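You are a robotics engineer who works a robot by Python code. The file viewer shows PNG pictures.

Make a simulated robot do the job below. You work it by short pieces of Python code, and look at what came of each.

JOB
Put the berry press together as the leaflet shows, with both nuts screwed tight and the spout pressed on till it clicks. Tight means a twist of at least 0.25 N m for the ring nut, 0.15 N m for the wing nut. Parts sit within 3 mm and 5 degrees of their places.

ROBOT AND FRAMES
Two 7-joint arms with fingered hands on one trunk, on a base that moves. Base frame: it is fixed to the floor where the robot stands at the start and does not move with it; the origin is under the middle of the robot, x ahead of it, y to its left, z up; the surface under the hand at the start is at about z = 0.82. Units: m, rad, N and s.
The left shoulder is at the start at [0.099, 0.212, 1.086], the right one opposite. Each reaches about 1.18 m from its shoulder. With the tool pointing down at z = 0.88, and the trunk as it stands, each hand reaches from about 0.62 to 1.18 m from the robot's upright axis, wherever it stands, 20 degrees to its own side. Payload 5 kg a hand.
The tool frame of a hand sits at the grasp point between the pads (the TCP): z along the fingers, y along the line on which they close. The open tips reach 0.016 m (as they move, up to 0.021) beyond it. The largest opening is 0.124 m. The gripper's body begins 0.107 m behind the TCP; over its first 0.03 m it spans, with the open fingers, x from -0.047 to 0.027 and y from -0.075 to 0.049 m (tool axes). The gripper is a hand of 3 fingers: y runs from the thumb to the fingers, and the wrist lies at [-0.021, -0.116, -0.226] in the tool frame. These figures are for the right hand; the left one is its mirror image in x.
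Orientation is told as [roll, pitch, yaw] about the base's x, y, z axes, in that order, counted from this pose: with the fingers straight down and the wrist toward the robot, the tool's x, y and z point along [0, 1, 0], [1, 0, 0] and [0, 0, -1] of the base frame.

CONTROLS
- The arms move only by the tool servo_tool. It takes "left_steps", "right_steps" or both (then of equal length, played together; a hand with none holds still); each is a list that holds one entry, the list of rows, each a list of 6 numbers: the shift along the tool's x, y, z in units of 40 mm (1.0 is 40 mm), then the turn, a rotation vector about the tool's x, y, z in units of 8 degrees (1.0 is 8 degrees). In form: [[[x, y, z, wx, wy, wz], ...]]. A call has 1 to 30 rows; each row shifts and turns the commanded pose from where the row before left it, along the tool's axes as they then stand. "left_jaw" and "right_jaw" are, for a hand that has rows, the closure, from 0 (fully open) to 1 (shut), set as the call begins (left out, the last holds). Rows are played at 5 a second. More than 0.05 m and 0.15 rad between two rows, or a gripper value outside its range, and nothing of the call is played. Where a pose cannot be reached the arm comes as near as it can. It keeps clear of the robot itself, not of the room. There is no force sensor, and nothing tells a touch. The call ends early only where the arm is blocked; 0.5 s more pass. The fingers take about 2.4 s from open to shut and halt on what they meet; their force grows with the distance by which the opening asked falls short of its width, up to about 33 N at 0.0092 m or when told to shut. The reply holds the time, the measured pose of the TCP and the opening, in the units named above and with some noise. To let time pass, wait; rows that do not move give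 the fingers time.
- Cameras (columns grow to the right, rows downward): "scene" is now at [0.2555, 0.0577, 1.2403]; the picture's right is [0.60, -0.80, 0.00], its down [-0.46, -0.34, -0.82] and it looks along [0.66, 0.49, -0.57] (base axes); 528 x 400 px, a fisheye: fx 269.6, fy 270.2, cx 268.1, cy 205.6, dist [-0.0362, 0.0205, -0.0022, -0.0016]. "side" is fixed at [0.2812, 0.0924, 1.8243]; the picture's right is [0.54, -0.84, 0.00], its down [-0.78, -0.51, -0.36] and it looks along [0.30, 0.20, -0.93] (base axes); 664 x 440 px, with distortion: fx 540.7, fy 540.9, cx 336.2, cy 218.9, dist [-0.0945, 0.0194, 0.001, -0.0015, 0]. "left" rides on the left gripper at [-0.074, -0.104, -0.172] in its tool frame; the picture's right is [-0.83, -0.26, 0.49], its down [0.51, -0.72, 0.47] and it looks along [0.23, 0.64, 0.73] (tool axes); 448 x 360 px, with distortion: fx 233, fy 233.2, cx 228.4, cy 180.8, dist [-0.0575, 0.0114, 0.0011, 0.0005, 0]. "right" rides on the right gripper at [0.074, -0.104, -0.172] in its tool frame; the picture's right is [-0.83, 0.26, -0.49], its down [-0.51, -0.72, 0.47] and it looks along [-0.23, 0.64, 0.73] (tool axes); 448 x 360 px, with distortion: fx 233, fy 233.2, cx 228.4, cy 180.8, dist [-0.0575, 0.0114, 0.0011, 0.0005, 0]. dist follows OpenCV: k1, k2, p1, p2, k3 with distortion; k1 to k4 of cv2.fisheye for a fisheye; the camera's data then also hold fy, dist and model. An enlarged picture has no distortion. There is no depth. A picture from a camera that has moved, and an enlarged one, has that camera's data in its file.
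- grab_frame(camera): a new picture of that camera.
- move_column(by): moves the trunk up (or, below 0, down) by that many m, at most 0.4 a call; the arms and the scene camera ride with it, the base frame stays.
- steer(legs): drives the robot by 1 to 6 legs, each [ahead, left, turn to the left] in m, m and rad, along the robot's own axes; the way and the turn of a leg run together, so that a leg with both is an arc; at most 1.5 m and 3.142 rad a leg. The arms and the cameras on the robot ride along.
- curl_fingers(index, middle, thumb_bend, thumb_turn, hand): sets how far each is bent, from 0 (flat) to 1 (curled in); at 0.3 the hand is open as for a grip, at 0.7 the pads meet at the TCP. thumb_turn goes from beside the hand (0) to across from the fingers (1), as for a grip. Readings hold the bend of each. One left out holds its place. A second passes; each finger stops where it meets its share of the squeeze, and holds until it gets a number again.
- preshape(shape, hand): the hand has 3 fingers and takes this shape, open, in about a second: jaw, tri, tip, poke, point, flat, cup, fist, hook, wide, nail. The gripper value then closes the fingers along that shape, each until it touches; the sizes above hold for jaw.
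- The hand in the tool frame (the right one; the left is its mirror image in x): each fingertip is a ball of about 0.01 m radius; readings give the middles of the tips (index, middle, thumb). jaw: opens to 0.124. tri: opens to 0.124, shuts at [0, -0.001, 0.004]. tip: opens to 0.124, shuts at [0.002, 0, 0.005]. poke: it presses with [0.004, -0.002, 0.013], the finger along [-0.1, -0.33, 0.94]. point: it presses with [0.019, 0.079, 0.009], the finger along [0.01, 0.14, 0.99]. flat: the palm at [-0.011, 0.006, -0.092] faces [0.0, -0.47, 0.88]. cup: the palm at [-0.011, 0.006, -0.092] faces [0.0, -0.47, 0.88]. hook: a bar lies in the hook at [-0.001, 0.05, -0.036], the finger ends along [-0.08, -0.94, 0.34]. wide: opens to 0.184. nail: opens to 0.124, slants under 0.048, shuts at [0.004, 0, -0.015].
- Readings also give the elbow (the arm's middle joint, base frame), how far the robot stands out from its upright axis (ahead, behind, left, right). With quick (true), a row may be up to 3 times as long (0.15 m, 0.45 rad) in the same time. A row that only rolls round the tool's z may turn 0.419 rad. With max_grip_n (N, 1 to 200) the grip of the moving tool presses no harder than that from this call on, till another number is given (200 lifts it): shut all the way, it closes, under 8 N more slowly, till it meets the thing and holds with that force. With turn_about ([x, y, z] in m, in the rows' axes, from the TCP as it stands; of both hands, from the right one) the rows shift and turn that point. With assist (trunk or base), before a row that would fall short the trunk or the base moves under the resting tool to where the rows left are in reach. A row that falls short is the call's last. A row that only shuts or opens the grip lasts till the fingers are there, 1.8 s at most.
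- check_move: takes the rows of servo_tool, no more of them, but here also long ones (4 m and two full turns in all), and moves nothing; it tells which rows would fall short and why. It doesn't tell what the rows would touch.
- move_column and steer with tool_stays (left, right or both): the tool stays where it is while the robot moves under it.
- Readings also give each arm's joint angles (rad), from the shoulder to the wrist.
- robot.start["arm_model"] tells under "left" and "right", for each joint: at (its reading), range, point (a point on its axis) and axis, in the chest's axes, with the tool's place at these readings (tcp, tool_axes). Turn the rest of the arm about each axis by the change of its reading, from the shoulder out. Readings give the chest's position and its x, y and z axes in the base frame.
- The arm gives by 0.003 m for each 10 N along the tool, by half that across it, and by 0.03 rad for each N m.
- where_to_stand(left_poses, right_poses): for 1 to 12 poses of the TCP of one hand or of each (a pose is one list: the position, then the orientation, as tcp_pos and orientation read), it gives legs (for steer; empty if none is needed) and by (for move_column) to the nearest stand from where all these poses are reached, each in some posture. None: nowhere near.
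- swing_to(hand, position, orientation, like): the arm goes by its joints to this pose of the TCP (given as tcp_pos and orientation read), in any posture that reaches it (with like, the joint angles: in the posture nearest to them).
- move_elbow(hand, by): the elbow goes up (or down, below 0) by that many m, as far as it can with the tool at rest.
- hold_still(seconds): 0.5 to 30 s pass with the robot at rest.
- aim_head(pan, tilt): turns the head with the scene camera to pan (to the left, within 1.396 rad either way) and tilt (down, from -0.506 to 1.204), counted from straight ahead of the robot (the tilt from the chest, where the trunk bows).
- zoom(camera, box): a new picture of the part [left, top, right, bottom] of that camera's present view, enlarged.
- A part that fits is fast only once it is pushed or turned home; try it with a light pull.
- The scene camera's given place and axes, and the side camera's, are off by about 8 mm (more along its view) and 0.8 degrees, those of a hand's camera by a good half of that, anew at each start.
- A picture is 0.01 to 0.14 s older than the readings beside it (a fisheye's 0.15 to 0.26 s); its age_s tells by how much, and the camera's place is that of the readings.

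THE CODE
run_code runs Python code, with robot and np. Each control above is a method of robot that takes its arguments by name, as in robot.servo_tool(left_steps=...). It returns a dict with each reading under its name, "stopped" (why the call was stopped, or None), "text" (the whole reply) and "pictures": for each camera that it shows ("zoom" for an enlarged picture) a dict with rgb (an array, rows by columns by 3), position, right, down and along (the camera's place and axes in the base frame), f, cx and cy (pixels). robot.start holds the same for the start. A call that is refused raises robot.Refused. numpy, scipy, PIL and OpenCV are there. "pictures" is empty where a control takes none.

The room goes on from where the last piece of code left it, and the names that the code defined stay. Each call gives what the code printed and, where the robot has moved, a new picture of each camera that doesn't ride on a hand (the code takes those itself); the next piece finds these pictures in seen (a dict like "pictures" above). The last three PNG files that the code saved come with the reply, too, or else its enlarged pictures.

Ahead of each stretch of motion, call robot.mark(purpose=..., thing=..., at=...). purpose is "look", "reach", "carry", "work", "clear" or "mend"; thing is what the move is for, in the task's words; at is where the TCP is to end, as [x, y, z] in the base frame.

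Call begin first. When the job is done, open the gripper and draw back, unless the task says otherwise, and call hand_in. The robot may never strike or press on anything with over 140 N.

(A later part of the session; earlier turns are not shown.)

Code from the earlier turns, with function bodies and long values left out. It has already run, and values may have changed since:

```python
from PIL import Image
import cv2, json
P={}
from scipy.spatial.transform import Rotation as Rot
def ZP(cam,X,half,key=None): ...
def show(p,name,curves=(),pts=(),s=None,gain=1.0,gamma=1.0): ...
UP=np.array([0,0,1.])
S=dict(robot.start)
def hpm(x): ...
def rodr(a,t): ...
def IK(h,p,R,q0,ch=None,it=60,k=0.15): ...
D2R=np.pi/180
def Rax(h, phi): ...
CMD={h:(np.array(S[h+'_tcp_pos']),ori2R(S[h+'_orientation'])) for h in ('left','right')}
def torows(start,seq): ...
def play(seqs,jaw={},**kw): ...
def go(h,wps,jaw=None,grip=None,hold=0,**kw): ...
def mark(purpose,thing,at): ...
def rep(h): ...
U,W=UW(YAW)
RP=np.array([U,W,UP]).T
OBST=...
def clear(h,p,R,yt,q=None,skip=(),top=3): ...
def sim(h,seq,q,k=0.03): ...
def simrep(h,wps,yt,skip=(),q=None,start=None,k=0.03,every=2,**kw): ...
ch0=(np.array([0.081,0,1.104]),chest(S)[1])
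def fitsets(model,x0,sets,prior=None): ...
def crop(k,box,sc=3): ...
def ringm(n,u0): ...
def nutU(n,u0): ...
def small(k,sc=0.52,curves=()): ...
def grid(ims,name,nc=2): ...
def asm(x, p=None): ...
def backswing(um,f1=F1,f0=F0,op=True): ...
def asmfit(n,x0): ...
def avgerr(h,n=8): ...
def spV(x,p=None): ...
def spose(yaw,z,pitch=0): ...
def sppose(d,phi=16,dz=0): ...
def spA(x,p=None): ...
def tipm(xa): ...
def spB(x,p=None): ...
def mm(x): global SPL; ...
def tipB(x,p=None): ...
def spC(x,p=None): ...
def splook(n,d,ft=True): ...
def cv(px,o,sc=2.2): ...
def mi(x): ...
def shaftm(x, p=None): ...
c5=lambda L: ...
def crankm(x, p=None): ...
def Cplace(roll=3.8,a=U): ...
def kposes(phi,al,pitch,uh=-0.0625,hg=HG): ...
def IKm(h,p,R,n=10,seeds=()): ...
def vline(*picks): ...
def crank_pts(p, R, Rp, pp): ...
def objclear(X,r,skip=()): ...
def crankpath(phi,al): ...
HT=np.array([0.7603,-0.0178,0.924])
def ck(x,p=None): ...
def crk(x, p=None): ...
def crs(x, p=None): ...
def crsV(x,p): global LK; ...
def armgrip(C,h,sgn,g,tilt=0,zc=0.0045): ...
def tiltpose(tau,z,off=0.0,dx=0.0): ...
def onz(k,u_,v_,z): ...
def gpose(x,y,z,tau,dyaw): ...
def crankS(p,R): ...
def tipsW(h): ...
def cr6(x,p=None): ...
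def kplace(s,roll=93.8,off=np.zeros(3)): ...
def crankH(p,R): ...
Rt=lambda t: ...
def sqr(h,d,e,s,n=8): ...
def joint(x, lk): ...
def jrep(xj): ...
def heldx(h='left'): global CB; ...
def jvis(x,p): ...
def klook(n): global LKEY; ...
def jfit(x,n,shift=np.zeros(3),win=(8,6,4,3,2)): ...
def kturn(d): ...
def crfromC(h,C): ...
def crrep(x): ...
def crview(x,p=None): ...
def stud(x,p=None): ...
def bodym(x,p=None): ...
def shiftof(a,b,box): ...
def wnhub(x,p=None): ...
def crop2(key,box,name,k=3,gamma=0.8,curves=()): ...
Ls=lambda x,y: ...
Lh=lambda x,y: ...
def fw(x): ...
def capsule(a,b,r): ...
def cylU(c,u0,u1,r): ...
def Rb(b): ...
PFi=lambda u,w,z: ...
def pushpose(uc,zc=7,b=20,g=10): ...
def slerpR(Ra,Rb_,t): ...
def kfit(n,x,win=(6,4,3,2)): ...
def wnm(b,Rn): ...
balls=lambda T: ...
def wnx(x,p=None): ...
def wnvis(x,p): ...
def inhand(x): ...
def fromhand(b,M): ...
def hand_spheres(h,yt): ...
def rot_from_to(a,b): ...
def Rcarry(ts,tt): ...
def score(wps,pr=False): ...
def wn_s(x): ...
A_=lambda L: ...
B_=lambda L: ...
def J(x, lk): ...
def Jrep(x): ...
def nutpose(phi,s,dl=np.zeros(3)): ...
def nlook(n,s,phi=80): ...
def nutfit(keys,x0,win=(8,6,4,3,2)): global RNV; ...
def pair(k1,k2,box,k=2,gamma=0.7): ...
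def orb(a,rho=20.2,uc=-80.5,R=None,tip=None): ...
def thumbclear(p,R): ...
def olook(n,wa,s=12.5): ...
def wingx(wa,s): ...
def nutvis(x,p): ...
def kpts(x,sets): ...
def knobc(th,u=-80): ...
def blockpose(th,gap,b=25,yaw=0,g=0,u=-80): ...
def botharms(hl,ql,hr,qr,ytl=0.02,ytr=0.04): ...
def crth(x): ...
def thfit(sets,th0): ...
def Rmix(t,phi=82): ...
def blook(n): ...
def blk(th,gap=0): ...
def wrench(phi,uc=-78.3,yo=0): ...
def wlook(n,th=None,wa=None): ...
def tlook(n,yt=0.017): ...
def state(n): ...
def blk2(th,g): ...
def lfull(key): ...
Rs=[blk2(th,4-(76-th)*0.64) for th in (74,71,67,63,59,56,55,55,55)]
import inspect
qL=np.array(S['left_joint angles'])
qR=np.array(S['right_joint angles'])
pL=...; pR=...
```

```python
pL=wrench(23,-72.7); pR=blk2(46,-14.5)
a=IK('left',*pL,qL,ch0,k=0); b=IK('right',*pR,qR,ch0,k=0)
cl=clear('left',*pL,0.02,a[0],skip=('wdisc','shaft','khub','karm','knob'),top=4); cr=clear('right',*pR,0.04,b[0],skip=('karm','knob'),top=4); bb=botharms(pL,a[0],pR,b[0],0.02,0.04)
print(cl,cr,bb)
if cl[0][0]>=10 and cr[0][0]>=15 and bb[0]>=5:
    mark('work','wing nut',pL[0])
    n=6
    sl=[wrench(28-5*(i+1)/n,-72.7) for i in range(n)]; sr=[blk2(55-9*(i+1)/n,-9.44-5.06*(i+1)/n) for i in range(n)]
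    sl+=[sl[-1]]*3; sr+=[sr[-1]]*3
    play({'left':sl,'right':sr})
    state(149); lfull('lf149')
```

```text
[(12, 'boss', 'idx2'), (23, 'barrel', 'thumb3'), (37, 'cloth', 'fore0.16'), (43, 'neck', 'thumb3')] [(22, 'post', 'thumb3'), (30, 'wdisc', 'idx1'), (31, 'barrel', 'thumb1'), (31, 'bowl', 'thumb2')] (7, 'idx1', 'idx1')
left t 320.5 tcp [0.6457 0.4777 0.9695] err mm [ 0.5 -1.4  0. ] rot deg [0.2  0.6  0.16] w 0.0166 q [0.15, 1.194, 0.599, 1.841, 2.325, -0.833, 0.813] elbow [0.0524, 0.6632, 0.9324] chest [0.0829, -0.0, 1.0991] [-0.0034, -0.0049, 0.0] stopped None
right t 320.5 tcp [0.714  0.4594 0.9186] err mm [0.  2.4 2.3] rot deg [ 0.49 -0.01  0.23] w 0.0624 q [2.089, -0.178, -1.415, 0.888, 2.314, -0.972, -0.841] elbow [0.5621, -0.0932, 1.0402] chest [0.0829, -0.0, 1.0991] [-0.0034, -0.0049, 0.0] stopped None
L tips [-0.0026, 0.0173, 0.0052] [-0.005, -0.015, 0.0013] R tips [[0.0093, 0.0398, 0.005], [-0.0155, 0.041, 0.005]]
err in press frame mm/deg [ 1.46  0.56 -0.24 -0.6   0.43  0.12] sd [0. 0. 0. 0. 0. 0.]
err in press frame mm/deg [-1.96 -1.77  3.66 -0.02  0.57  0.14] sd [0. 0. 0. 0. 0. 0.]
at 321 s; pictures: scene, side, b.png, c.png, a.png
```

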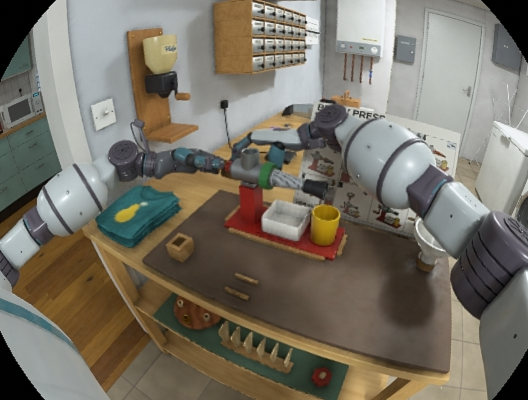

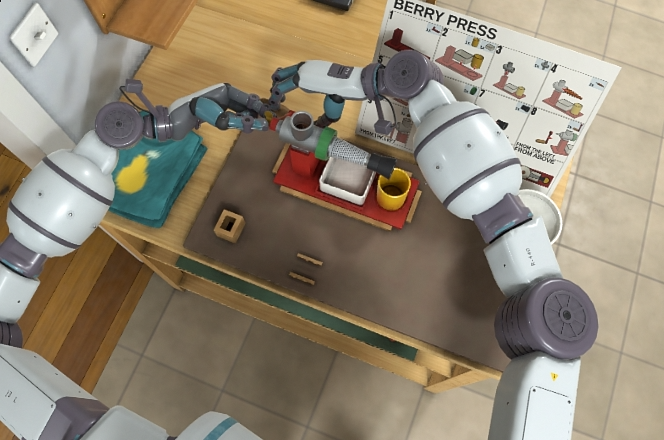

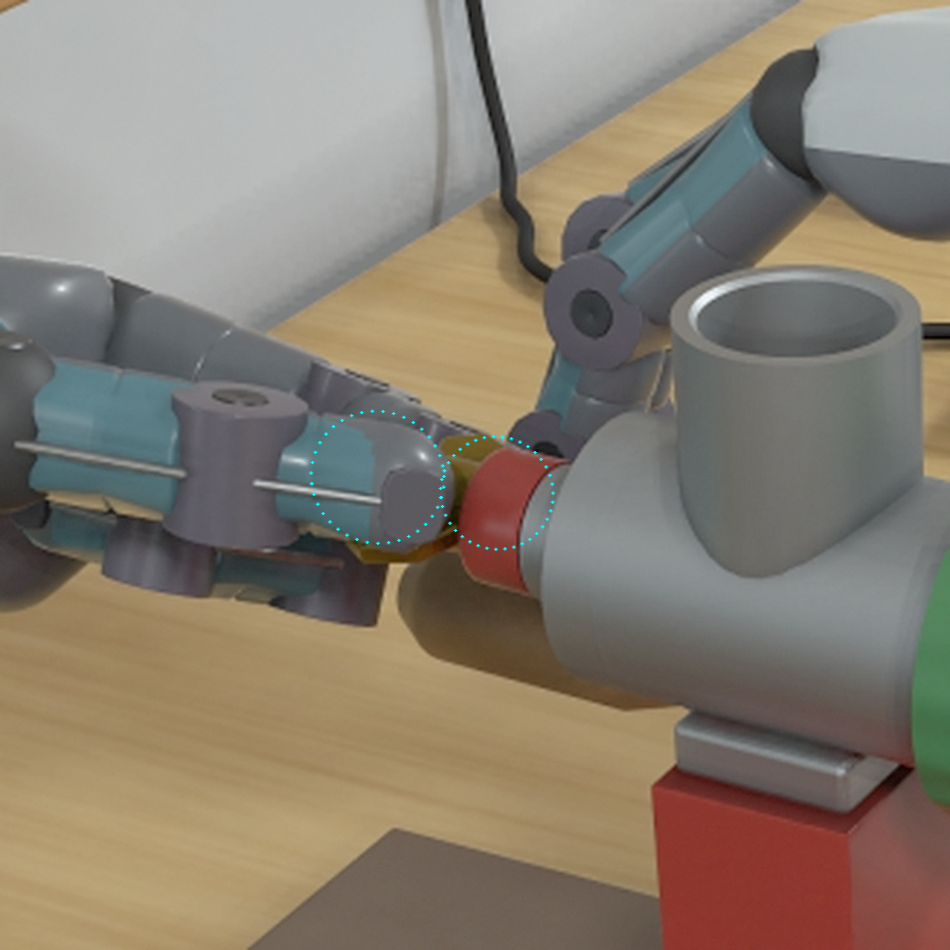

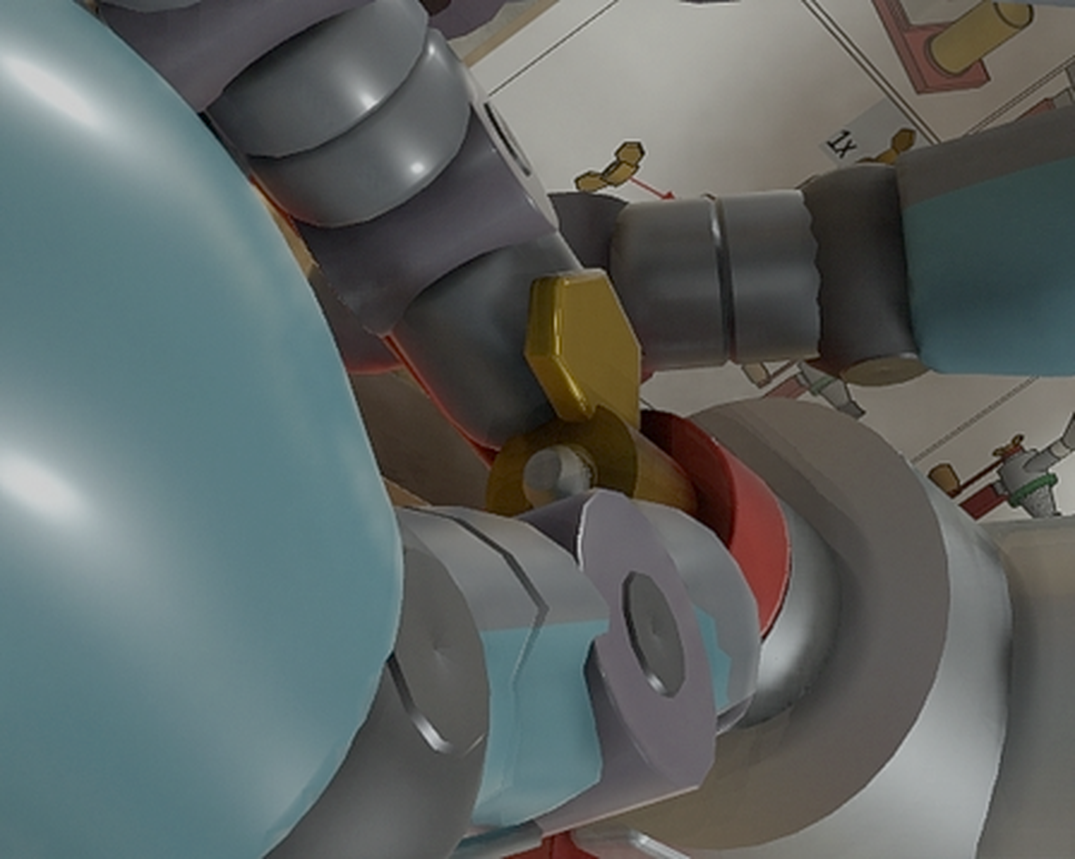

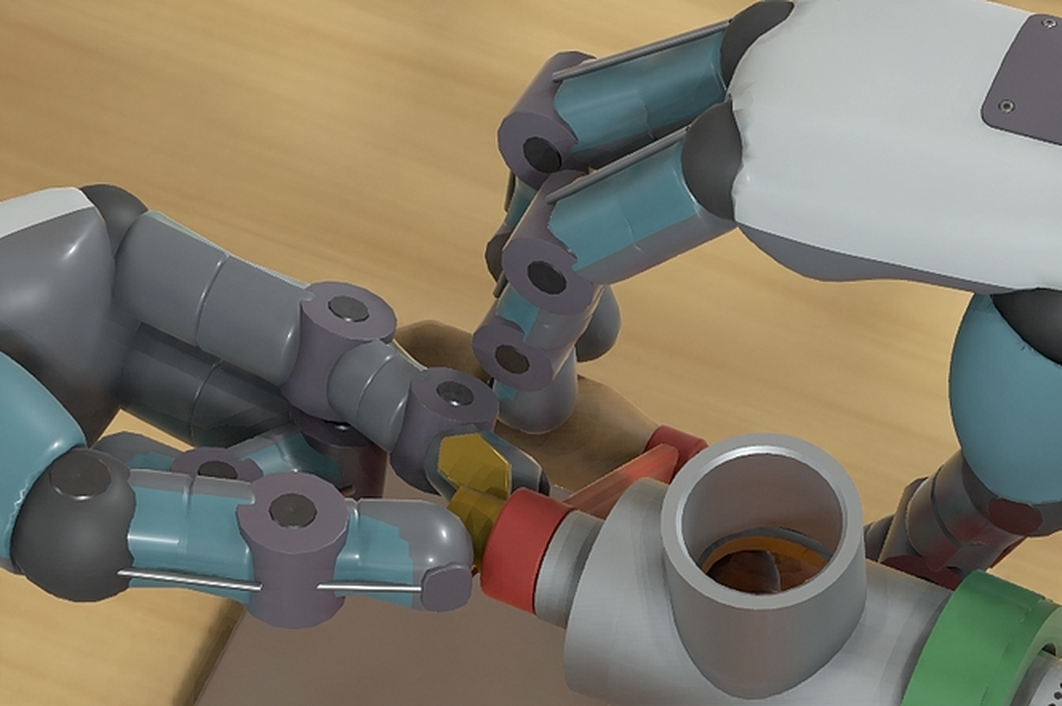

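```python
print(list(OBST))
p0,R0r=CMD['right']
wps=[(p0+UP*0.03+W*0.004,R0r),(p0+UP*0.07+W*0.012+U*0.01,R0r)]
simrep('right',wps,0.04,skip=('karm','knob'),every=1)
qL=np.array(S['left_joint angles']); qR=np.array(S['right_joint angles'])
for w in wps:
    b=IK('right',*w,qR,ch0,k=0); print(botharms(CMD['left'],qL,w,b[0]))
```

```text
['table', 'mat', 'base', 'post', 'barrel', 'neck', 'boss', 'bowl', 'cup', 'hopper', 'block', 'cloth', 'shelf', 'mill', 'wall', 'leaflet', 'screen', 'spoutf', 'shaft', 'rests', 'cleat', 'khub', 'karm', 'knob', 'wdisc']
0 [-41.5  63.8 -34.9] e0.000 m0.22 elb [ 0.56 -0.09  1.05] [(25, 'post', 'thumb3'), (30, 'wdisc', 'idx2')]
1 [-38.3  67.8 -11.8] e0.000 m0.22 elb [ 0.56 -0.09  1.06] [(29, 'post', 'thumb3'), (31, 'barrel', 'thumb2')]
2 [-34.6  71.2   6.5] e0.000 m0.22 elb [ 0.56 -0.09  1.07] [(32, 'barrel', 'thumb3'), (33, 'post', 'thumb3')]
3 [-31.5  73.6  18.6] e0.000 m0.22 elb [ 0.56 -0.09  1.08] [(33, 'barrel', 'thumb3'), (37, 'neck', 'thumb3')]
(7, 'idx1', 'idx2')
(35, 'idx1', 'idx2')
at 321 s; pictures: none, as the robot has not moved
```

```python
wps=[(p0+UP*0.03+W*0.009,R0r),(p0+UP*0.07+W*0.016+U*0.01,R0r)]
mark('clear','crank',wps[-1][0])
go('right',wps,hold=3,v=0.025,blend=0.01)
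state(150); lfull('lf150')
```

```text
right t 322.0 tcp [0.7336 0.4525 0.9877] err mm [2.  2.3 1.4] rot deg [ 0.26 -0.08  0.27] w 0.0624 q [2.18, -0.199, -1.374, 0.812, 2.342, -1.056, -0.817] elbow [0.564, -0.0839, 1.0818] chest [0.0829, 0.0004, 1.097] [-0.0034, -0.0049, 0.0] stopped None
L tips [-0.0034, 0.0164, 0.0052] [-0.0025, -0.0157, 0.0024] R tips [[0.0086, 0.0402, 0.0056], [-0.0155, 0.041, 0.005]]
err in press frame mm/deg [ 1.25 -0.34  0.63 -0.12  0.37  0.06] sd [0. 0. 0. 0. 0. 0.]
err in press frame mm/deg [-2.5   0.31  2.35  0.07  0.27  0.17] sd [0. 0. 0. 0. 0. 0.]
at 322 s; pictures: scene, side, b.png, c.png, a.png
```

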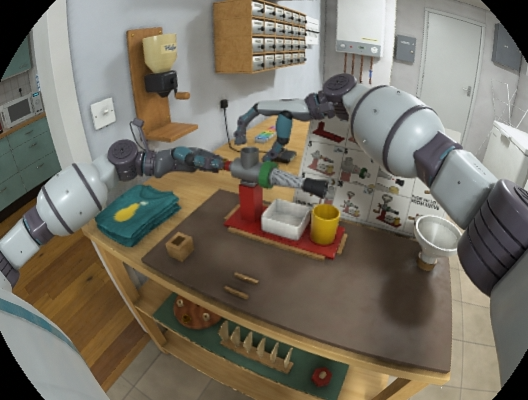

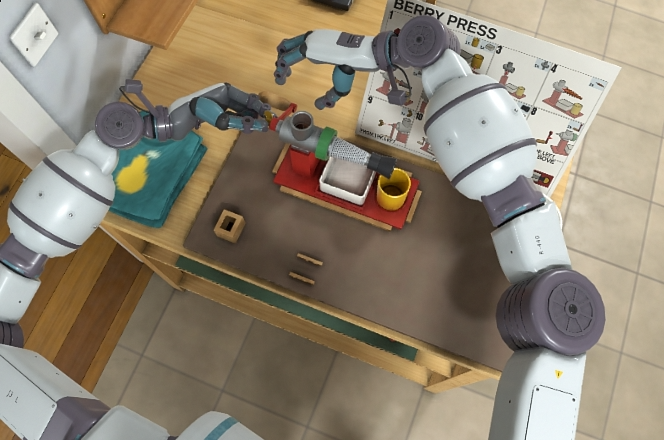

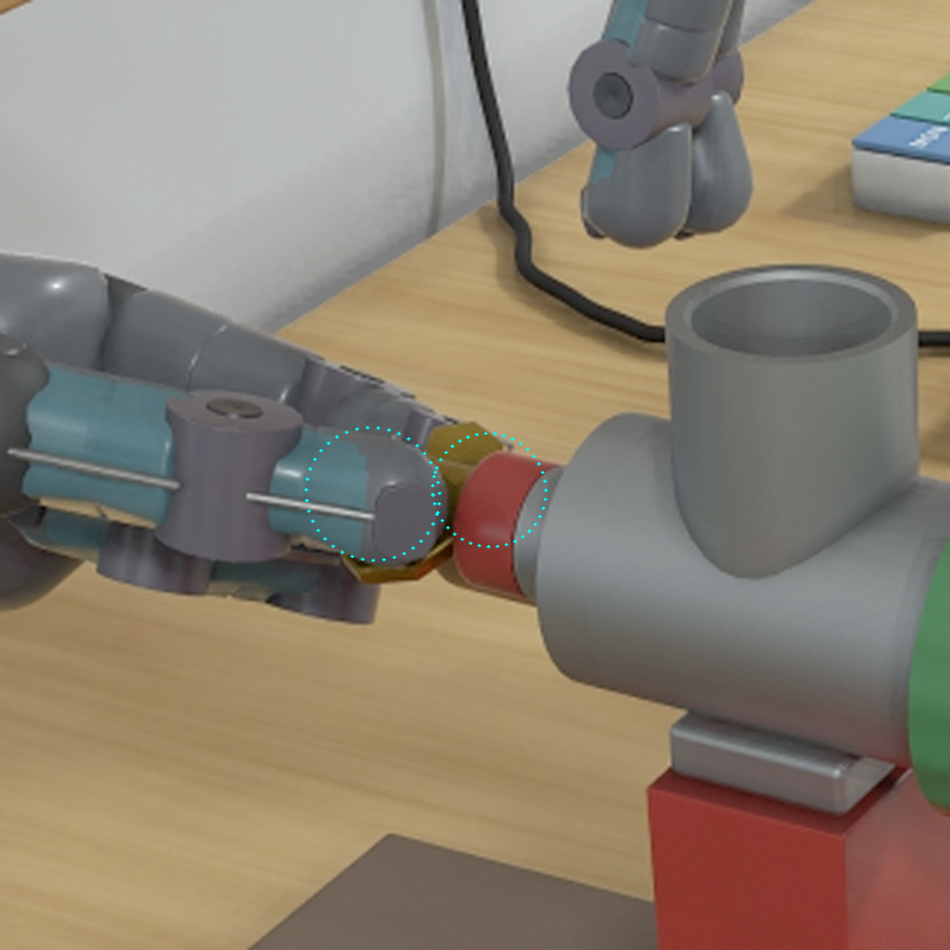

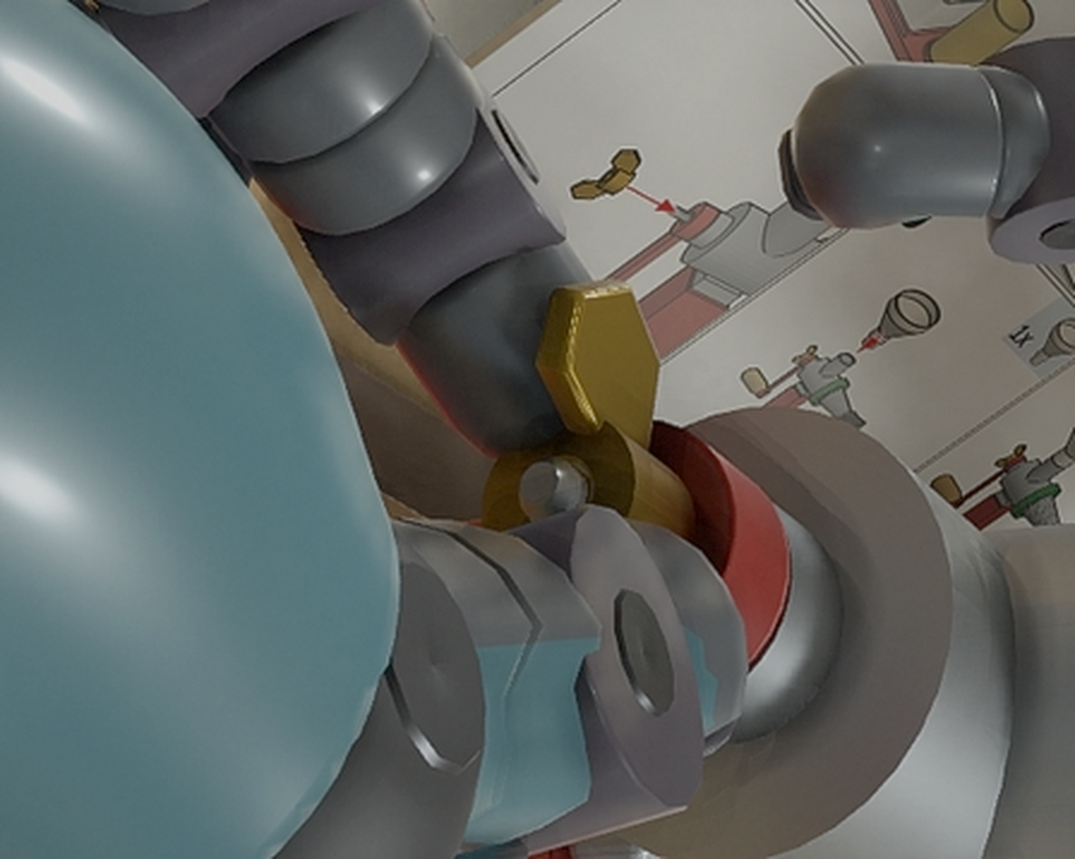

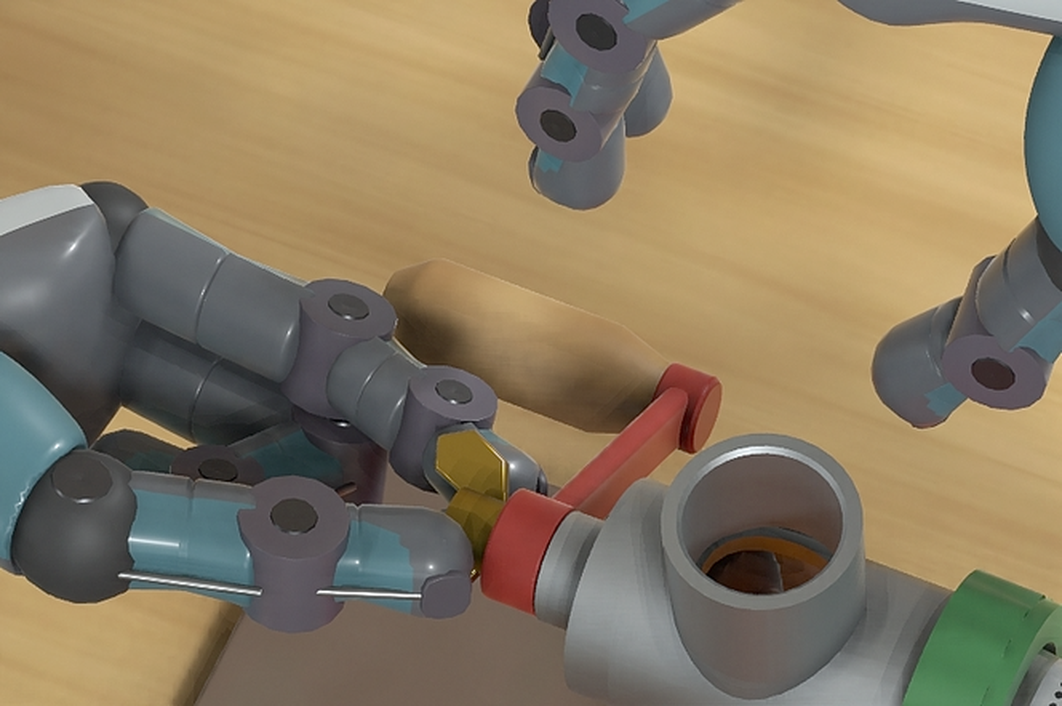

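```python
def camrot(k1,k2,mask=None):
    a=cv2.cvtColor(np.asarray(P[k1]['rgb']),cv2.COLOR_RGB2GRAY); b=cv2.cvtColor(np.asarray(P[k2]['rgb']),cv2.COLOR_RGB2GRAY)
    p=cv2.goodFeaturesToTrack(a,300,0.02,5); q,st,er=cv2.calcOpticalFlowPyrLK(a,b,p,None,winSize=(15,15),maxLevel=2)
    ok=(st.ravel()==1)&(er.ravel()<8); p=p[ok,0]; q=q[ok,0]
    im=cv2.resize(np.asarray(P[k1]['rgb']),None,fx=2.4,fy=2.4)
    for u,v in zip(p,q): cv2.arrowedLine(im,tuple((u*2.4).astype(int)),tuple(((u+(v-u)*8)*2.4).astype(int)),(255,0,255),1)
    Image.fromarray(im).save('a.png'); return p,q
p,q=camrot('lf149','lf150')
print(len(p))
for k in('lf149','lf150'): print(k,P[k]['position'],P[k]['along'])
ZP('side',PFi(-70,5,0),0.03,'s151'); ZP('right',PFi(-66,10,0),0.05,'r151')
show('s151','b.png',gamma=0.8); show('r151','c.png',gamma=0.7)
```

```text
28
lf149 [0.549  0.6334 1.08  ] [ 0.6244 -0.6208 -0.474 ]
lf150 [0.5473 0.6335 1.0801] [ 0.6278 -0.6213 -0.4689]
at 322 s; pictures: a.png, b.png, c.png
```

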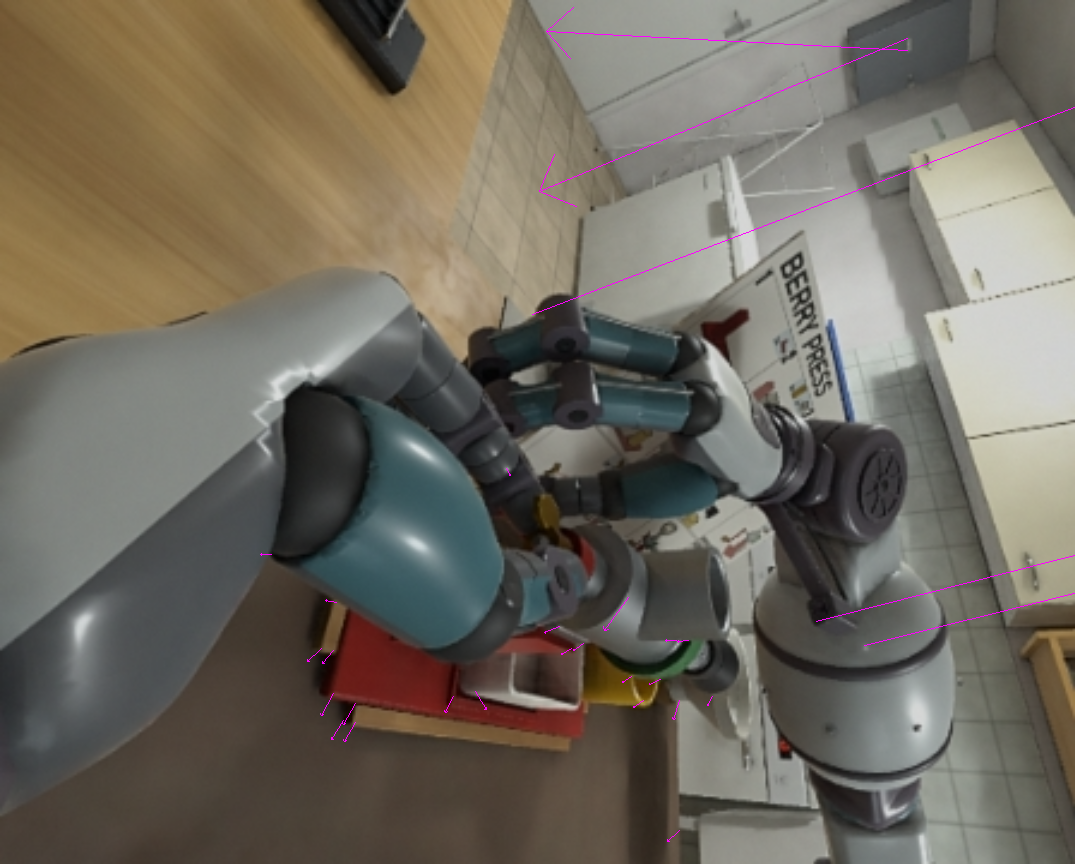

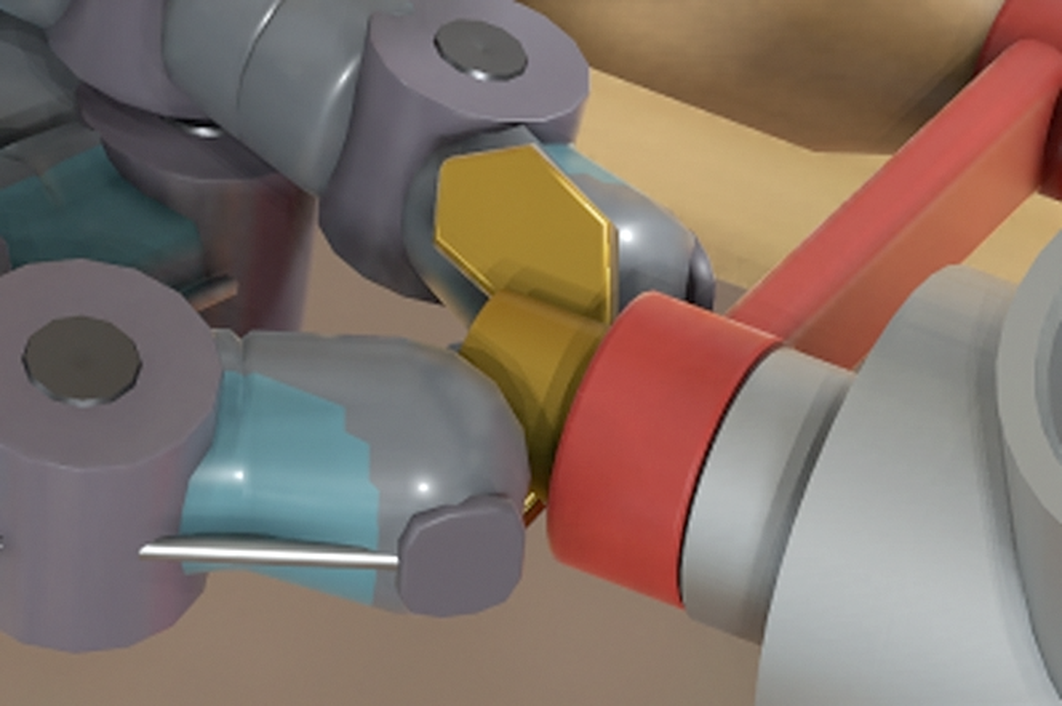

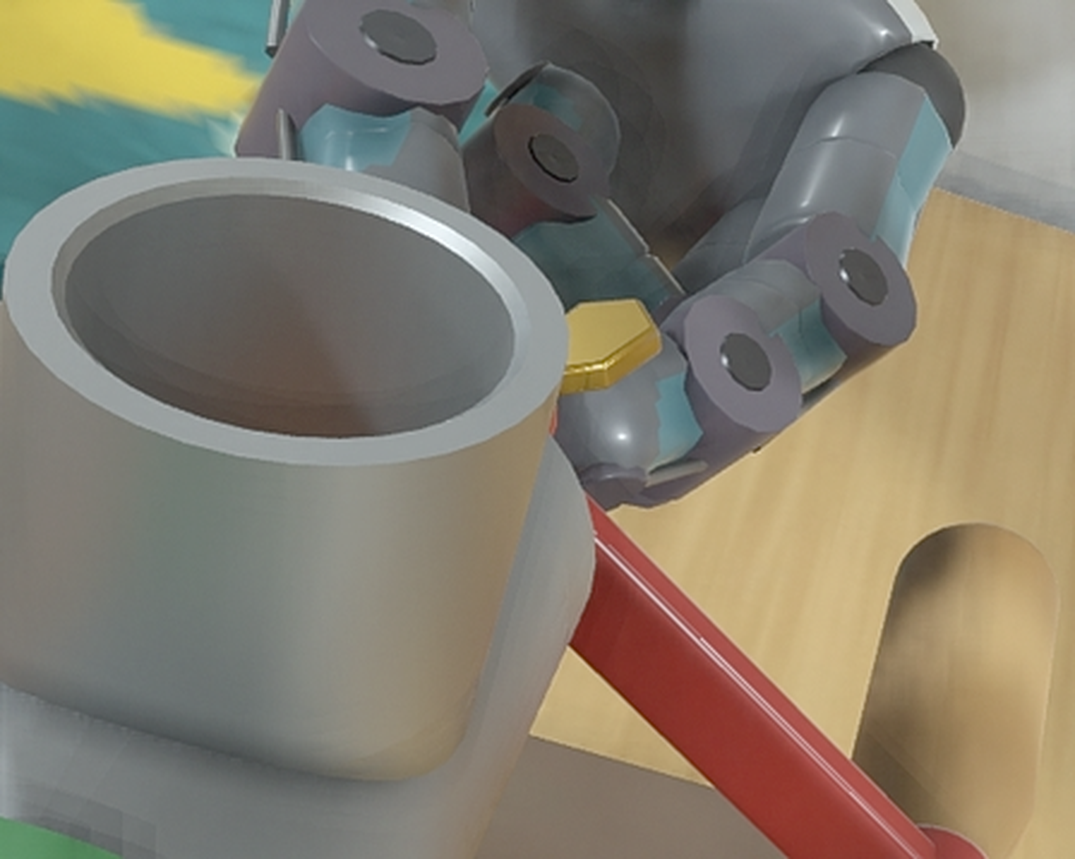

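```python
def patchshift(k1,k2,box):
    a=cv2.cvtColor(np.asarray(P[k1]['rgb']),cv2.COLOR_RGB2GRAY).astype(np.float32); b=cv2.cvtColor(np.asarray(P[k2]['rgb']),cv2.COLOR_RGB2GRAY).astype(np.float32)
    a=cv2.GaussianBlur(a,(0,0),0.8); b=cv2.GaussianBlur(b,(0,0),0.8)
    x0,y0,x1,y1=box; M=np.array([[1,0,x0],[0,1,y0]],np.float32)
    cc,M=cv2.findTransformECC(a[y0:y1,x0:x1],b,M,cv2.MOTION_TRANSLATION,(3,100,1e-6),None,1)
    return np.array([(x0+x1)/2,(y0+y1)/2]),M[:,2]-[x0,y0],cc
boxes=[(295,2,325,25),(350,4,395,35),(158,5,190,42),(236,75,280,105),(408,215,440,250),(415,258,445,290),(120,270,160,315),(215,10,250,50),(418,100,446,140)]
A=[];B=[]
g=P['lf149']; K=np.array([[g['f'],0,g['cx']],[0,g.get('fy',g['f']),g['cy']],[0,0,1.]])
def ray(uv):
    n=cv2.undistortPoints(np.array(uv,float).reshape(1,1,2),K,np.array(g['dist'],float)).ravel(); v=np.r_[n,1]; return v/np.linalg.norm(v)
for bx in boxes:
    try:
        c,d,cc=patchshift('lf149','lf150',bx); print(bx,np.round(d,2),round(cc,3))
        if cc>0.97 and bx not in[(158,5,190,42),(120,270,160,315)]: A.append(ray(c)); B.append(ray(c+d))
    except Exception as e: print(bx,'fail')
Rr,rs=Rot.align_vectors(np.array(A),np.array(B))
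Rc=np.array([g['right'],g['down'],g['along']]).T
print('camera turn 149->150 in press frame deg',np.round((Rc@Rr.as_rotvec())@RP/D2R,2),rs,len(A))
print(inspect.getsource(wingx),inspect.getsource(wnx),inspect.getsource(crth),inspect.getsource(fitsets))
```

```text
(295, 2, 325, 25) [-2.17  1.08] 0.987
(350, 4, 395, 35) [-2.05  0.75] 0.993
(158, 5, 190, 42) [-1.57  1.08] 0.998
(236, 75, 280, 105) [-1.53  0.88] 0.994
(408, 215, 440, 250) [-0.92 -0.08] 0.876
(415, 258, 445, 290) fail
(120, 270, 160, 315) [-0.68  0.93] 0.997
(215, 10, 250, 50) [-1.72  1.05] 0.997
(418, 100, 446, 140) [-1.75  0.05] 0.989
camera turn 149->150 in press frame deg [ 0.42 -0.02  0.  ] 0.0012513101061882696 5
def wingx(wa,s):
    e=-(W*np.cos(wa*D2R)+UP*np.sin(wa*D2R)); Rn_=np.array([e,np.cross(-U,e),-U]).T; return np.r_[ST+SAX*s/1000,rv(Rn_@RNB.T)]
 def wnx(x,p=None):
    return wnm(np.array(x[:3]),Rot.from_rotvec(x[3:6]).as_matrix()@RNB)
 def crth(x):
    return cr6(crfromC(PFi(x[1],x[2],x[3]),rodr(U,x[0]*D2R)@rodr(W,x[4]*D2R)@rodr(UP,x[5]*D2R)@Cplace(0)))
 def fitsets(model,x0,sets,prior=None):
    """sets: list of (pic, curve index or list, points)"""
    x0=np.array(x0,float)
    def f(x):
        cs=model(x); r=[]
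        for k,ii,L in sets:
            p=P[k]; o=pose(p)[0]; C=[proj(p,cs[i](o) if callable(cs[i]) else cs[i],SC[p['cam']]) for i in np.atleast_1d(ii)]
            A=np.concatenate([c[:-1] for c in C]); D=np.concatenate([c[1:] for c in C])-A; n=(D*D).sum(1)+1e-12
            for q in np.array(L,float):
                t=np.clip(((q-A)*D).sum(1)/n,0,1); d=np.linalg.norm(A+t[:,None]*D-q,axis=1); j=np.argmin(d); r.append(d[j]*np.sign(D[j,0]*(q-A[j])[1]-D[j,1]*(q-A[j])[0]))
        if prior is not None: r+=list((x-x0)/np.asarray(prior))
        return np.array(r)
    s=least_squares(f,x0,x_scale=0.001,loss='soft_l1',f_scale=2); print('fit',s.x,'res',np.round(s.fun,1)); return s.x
at 322 s; pictures: none, as the robot has not moved
```

```python
cs=crth(np.array([54,-61.3,0,0.2,0,0]))+wnx(wingx(190,15.1))
show('sb150','a.png',cs,gamma=0.8); show('s151','b.png',cs,gamma=0.8)
show('sb149','c.png',crth(np.array([47,-61.3,0,0.2,0,0]))+wnx(wingx(182,15.1)),gamma=0.8)
```

```text
at 322 s; pictures: a.png, b.png, c.png
```

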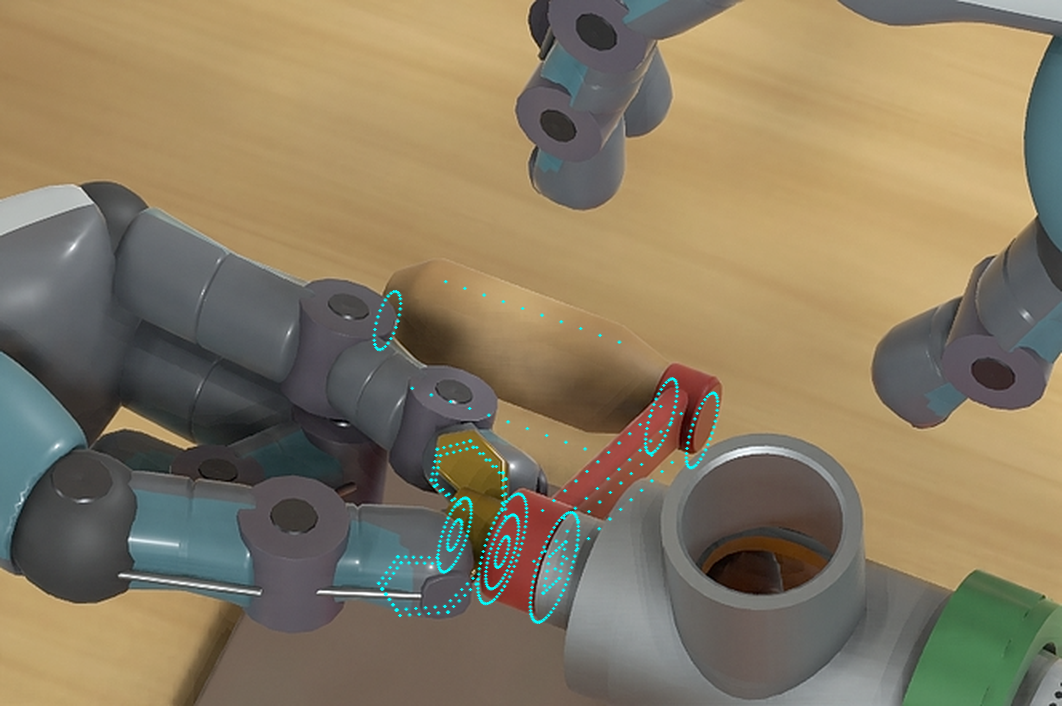

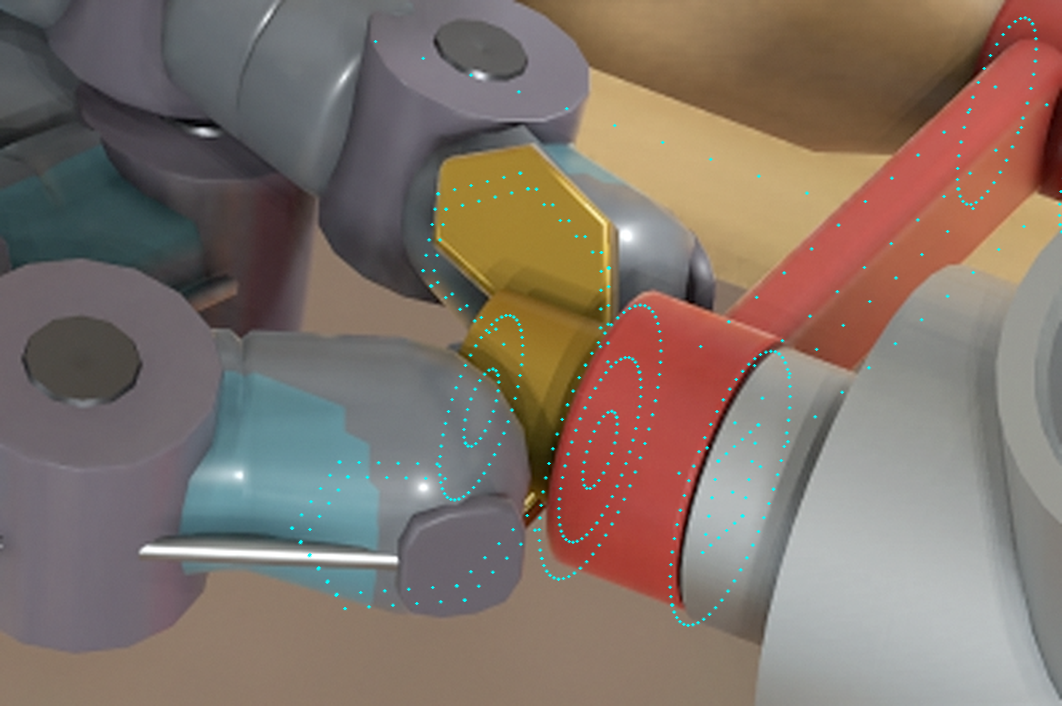

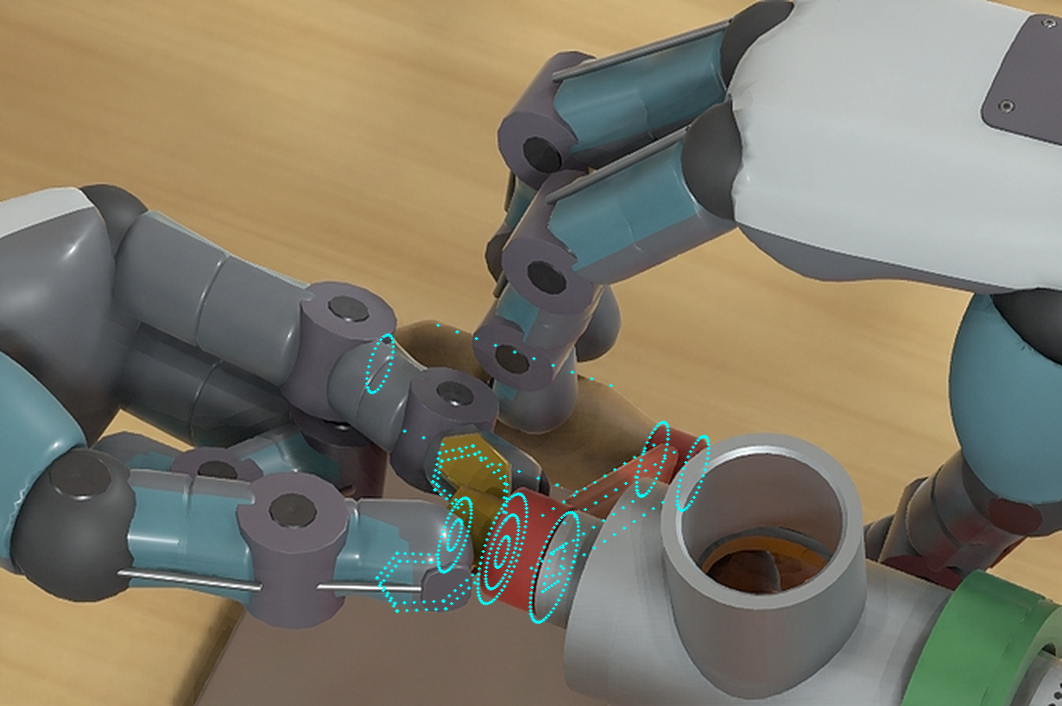

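```python
qL=np.array(S['left_joint angles'])
seq=[wrench(ph,-72.7) for ph in np.linspace(23,79,9)[1:]]
o=sim('left',seq,qL,0.03)
for (p,R),(q,e,m,pts) in zip(seq,o): print('e%.3f m%.2f'%(e,m),np.round(pts[3],2),clear('left',p,R,0.02,q,('wdisc','shaft','khub','karm','knob'),3),botharms((p,R),q,CMD['right'],np.array(S['right_joint angles'])))
pe,Re=seq[-1]
wps=[(pe-U*0.035,Re),(pe-U*0.07+UP*0.04-W*0.02,Re),(pe-U*0.08+UP*0.10-W*0.07,Re)]
print(simrep('left',wps,0.03,skip=('shaft','khub'),q=o[-1][0],start=seq[-1],every=1))
ZP('scene',HT-UP*0.04,0.085,'hh152'); ZP('side',HT-UP*0.03,0.08,'hs152')
show('hh152','a.png',hpm(np.r_[HT,0.058,0.013])); show('hs152','b.png',hpm(np.r_[HT,0.058,0.013]))
```

```text
e0.000 m0.54 [0.05 0.67 0.96] [(12, 'boss', 'idx2'), (23, 'barrel', 'thumb3'), (43, 'neck', 'thumb3')] (41, 'idx1', 'idx2')
e0.000 m0.54 [0.06 0.68 0.98] [(12, 'boss', 'idx2'), (23, 'barrel', 'thumb3'), (42, 'neck', 'thumb3')] (45, 'idx1', 'idx2')
e0.000 m0.54 [0.07 0.68 1.  ] [(12, 'boss', 'idx2'), (23, 'barrel', 'thumb3'), (42, 'neck', 'thumb3')] (49, 'idx2', 'idx2')
e0.000 m0.54 [0.07 0.68 1.01] [(12, 'boss', 'idx2'), (23, 'barrel', 'thumb3'), (42, 'neck', 'thumb3')] (52, 'idx2', 'idx2')
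e0.000 m0.53 [0.08 0.69 1.03] [(12, 'boss', 'idx2'), (23, 'barrel', 'thumb3'), (41, 'neck', 'thumb3')] (56, 'idx2', 'idx2')
e0.000 m0.50 [0.09 0.69 1.04] [(12, 'boss', 'idx2'), (23, 'barrel', 'thumb3'), (41, 'neck', 'thumb3')] (58, 'idx2', 'idx2')
e0.000 m0.47 [0.11 0.69 1.06] [(12, 'boss', 'idx2'), (23, 'barrel', 'thumb3'), (41, 'neck', 'thumb3')] (58, 'thumb3', 'idx2')
e0.000 m0.44 [0.12 0.69 1.07] [(12, 'boss', 'idx2'), (23, 'barrel', 'thumb3'), (40, 'neck', 'thumb3')] (56, 'thumb3', 'idx2')
0 [-96.8  -1.6   2.5] e0.000 m0.44 elb [0.11 0.69 1.07] [(-2, 'wdisc', 'idx2'), (21, 'karm', 'idx2')]
1 [-125.    -9.5   18.3] e0.000 m0.47 elb [0.11 0.69 1.06] [(23, 'wdisc', 'idx2'), (26, 'mill', 'cam0')]
2 [-144.1  -25.8   45.8] e0.000 m0.51 elb [0.09 0.69 1.04] [(22, 'wall', 'fore0.20'), (39, 'mill', 'cam0')]
3 [-151.1  -45.8   71.4] e0.000 m0.46 elb [0.08 0.69 1.03] [(18, 'wall', 'fore0.16'), (59, 'mill', 'cam0')]
4 [-154.2  -61.4   90. ] e0.000 m0.41 elb [0.08 0.69 1.02] [(16, 'wall', 'fore0.16'), (74, 'mill', 'cam0')]
5 [-156.2  -71.3  102. ] e0.000 m0.38 elb [0.07 0.68 1.01] [(16, 'wall', 'fore0.16'), (84, 'mill', 'cam0')]
[ 0.0636  1.3439  0.9578  1.6702  2.3071 -1.6235  1.7879]
at 322 s; pictures: a.png, b.png
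```

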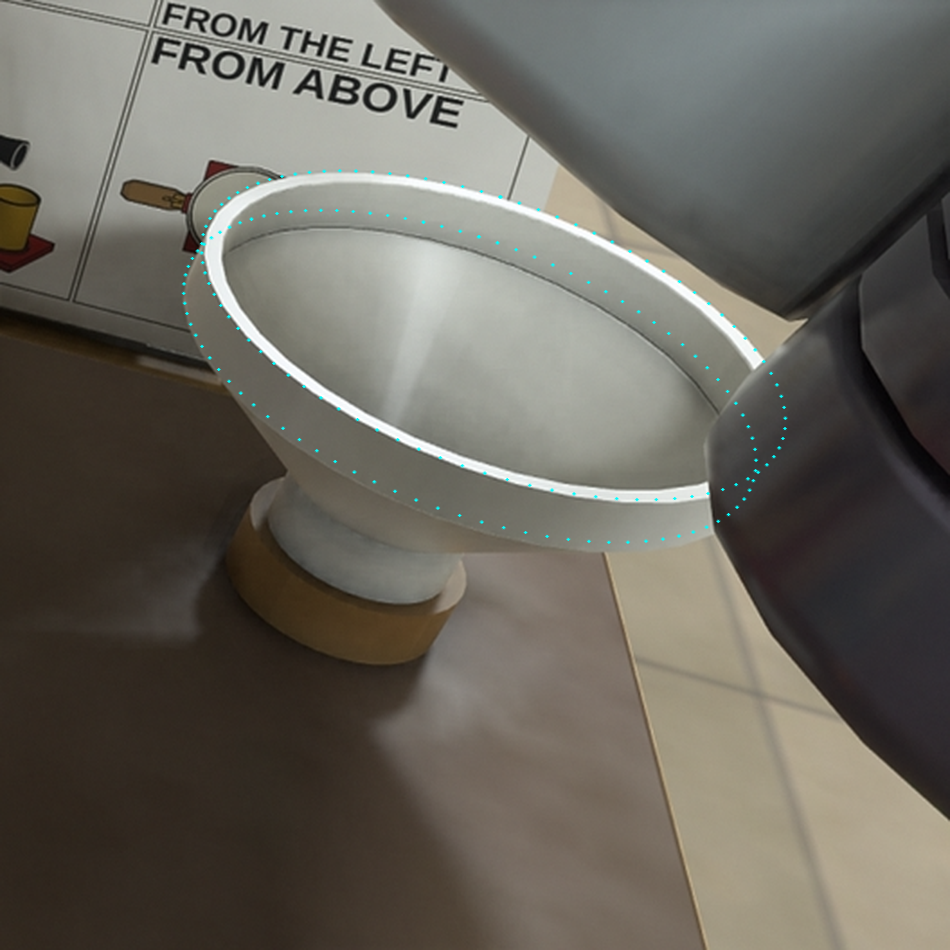

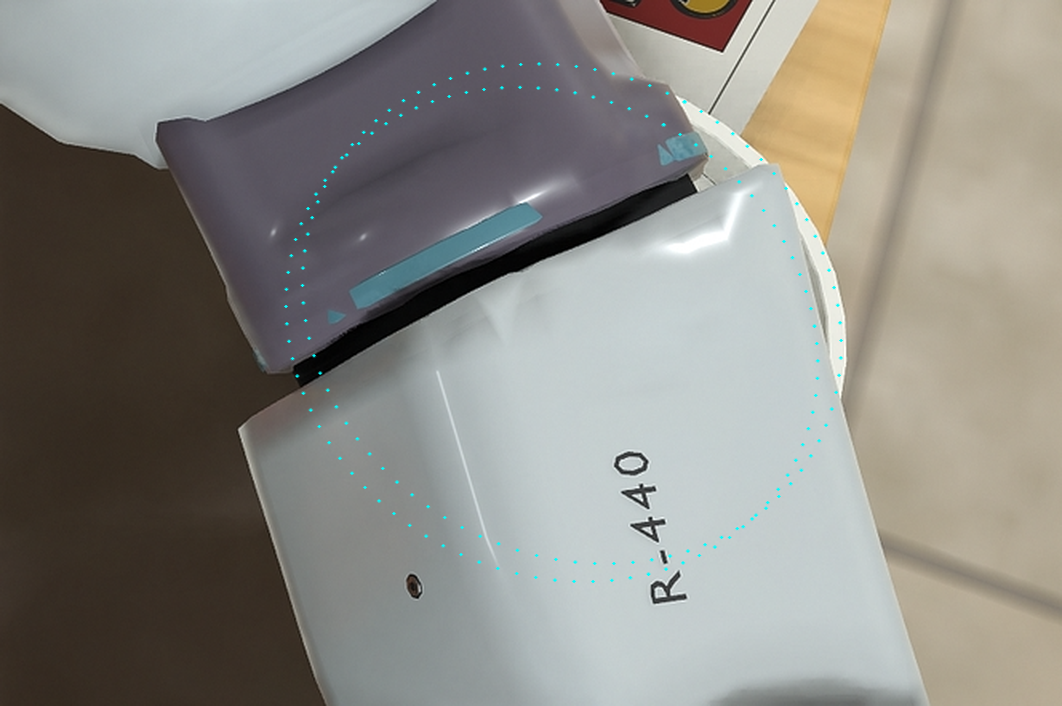

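```python
Rp=rodr(UP,22*D2R)@Rax('left',70)
wps=[(pe-U*0.040,Re),(PFi(-135,-30,25),slerpR(Re,Rp,0.4)),(PFi(-150,-95,55),Rp)]
print(simrep('left',wps,0.03,skip=('shaft','khub'),q=o[-1][0],start=seq[-1],every=1,blend=0.02))
```

```text
0 [-96.4  -1.3   2. ] e0.000 m0.44 elb [0.11 0.69 1.07] [(-2, 'wdisc', 'idx2'), (20, 'karm', 'idx2')]
1 [-123.3  -12.2   10.7] e0.000 m0.53 elb [0.09 0.69 1.04] [(21, 'wdisc', 'idx2'), (36, 'knob', 'idx1')]
2 [-135.5  -35.2   26.9] e0.000 m0.66 elb [0.05 0.68 0.99] [(35, 'wdisc', 'idx2'), (41, 'wall', 'fore0.16')]
3 [-142.3  -61.8   39.7] e0.000 m0.62 elb [0.02 0.66 0.95] [(51, 'wdisc', 'idx2'), (57, 'wall', 'fore0.13')]
4 [-147.  -82.   49.] e0.000 m0.54 elb [-0.01  0.65  0.93] [(69, 'wdisc', 'idx2'), (71, 'wall', 'wrist0')]
5 [-150.  -95.   55.] e0.000 m0.49 elb [-0.02  0.64  0.92] [(75, 'wall', 'wrist0'), (81, 'wdisc', 'idx2')]
[-0.037   1.0465  1.1256  2.0188  1.9765 -1.3344  2.0284]
at 322 s; pictures: none, as the robot has not moved
```

```python
mark('work','crank',pe)
phs=[26,33,42,52,62,70,76,79,79,79,79]
play({'left':[wrench(ph,-72.7) for ph in phs]})
state(153)
ZP('scene',PFi(-70,0,-30),0.10,'hb153'); show('hb153','b.png',crth(np.array([0,-61.3,0,0.2,0,0])),gamma=0.7)
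```

```text
left t 324.8 tcp [0.6453 0.4772 0.9716] err mm [-0.3 -2.   1.9] rot deg [ 0.14 -0.08  0.03] w 0.0136 q [-0.026, 1.517, 0.691, 1.684, 2.417, -1.267, 1.613] elbow [0.1198, 0.6918, 1.0668] chest [0.0826, 0.0006, 1.097] [-0.0034, -0.0049, 0.0] stopped None
L tips [-0.0034, 0.0164, 0.0052] [-0.0049, -0.015, 0.0028] R tips [[0.0086, 0.0402, 0.0056], [-0.0155, 0.041, 0.005]]
err in press frame mm/deg [ 2.09 -1.34  1.26  0.05  0.11 -0.19] sd [0. 0. 0. 0. 0. 0.]
err in press frame mm/deg [-2.08  0.36  2.45  0.08  0.27  0.17] sd [0. 0. 0. 0. 0. 0.]
at 325 s; pictures: scene, side, c.png, a.png, b.png
```

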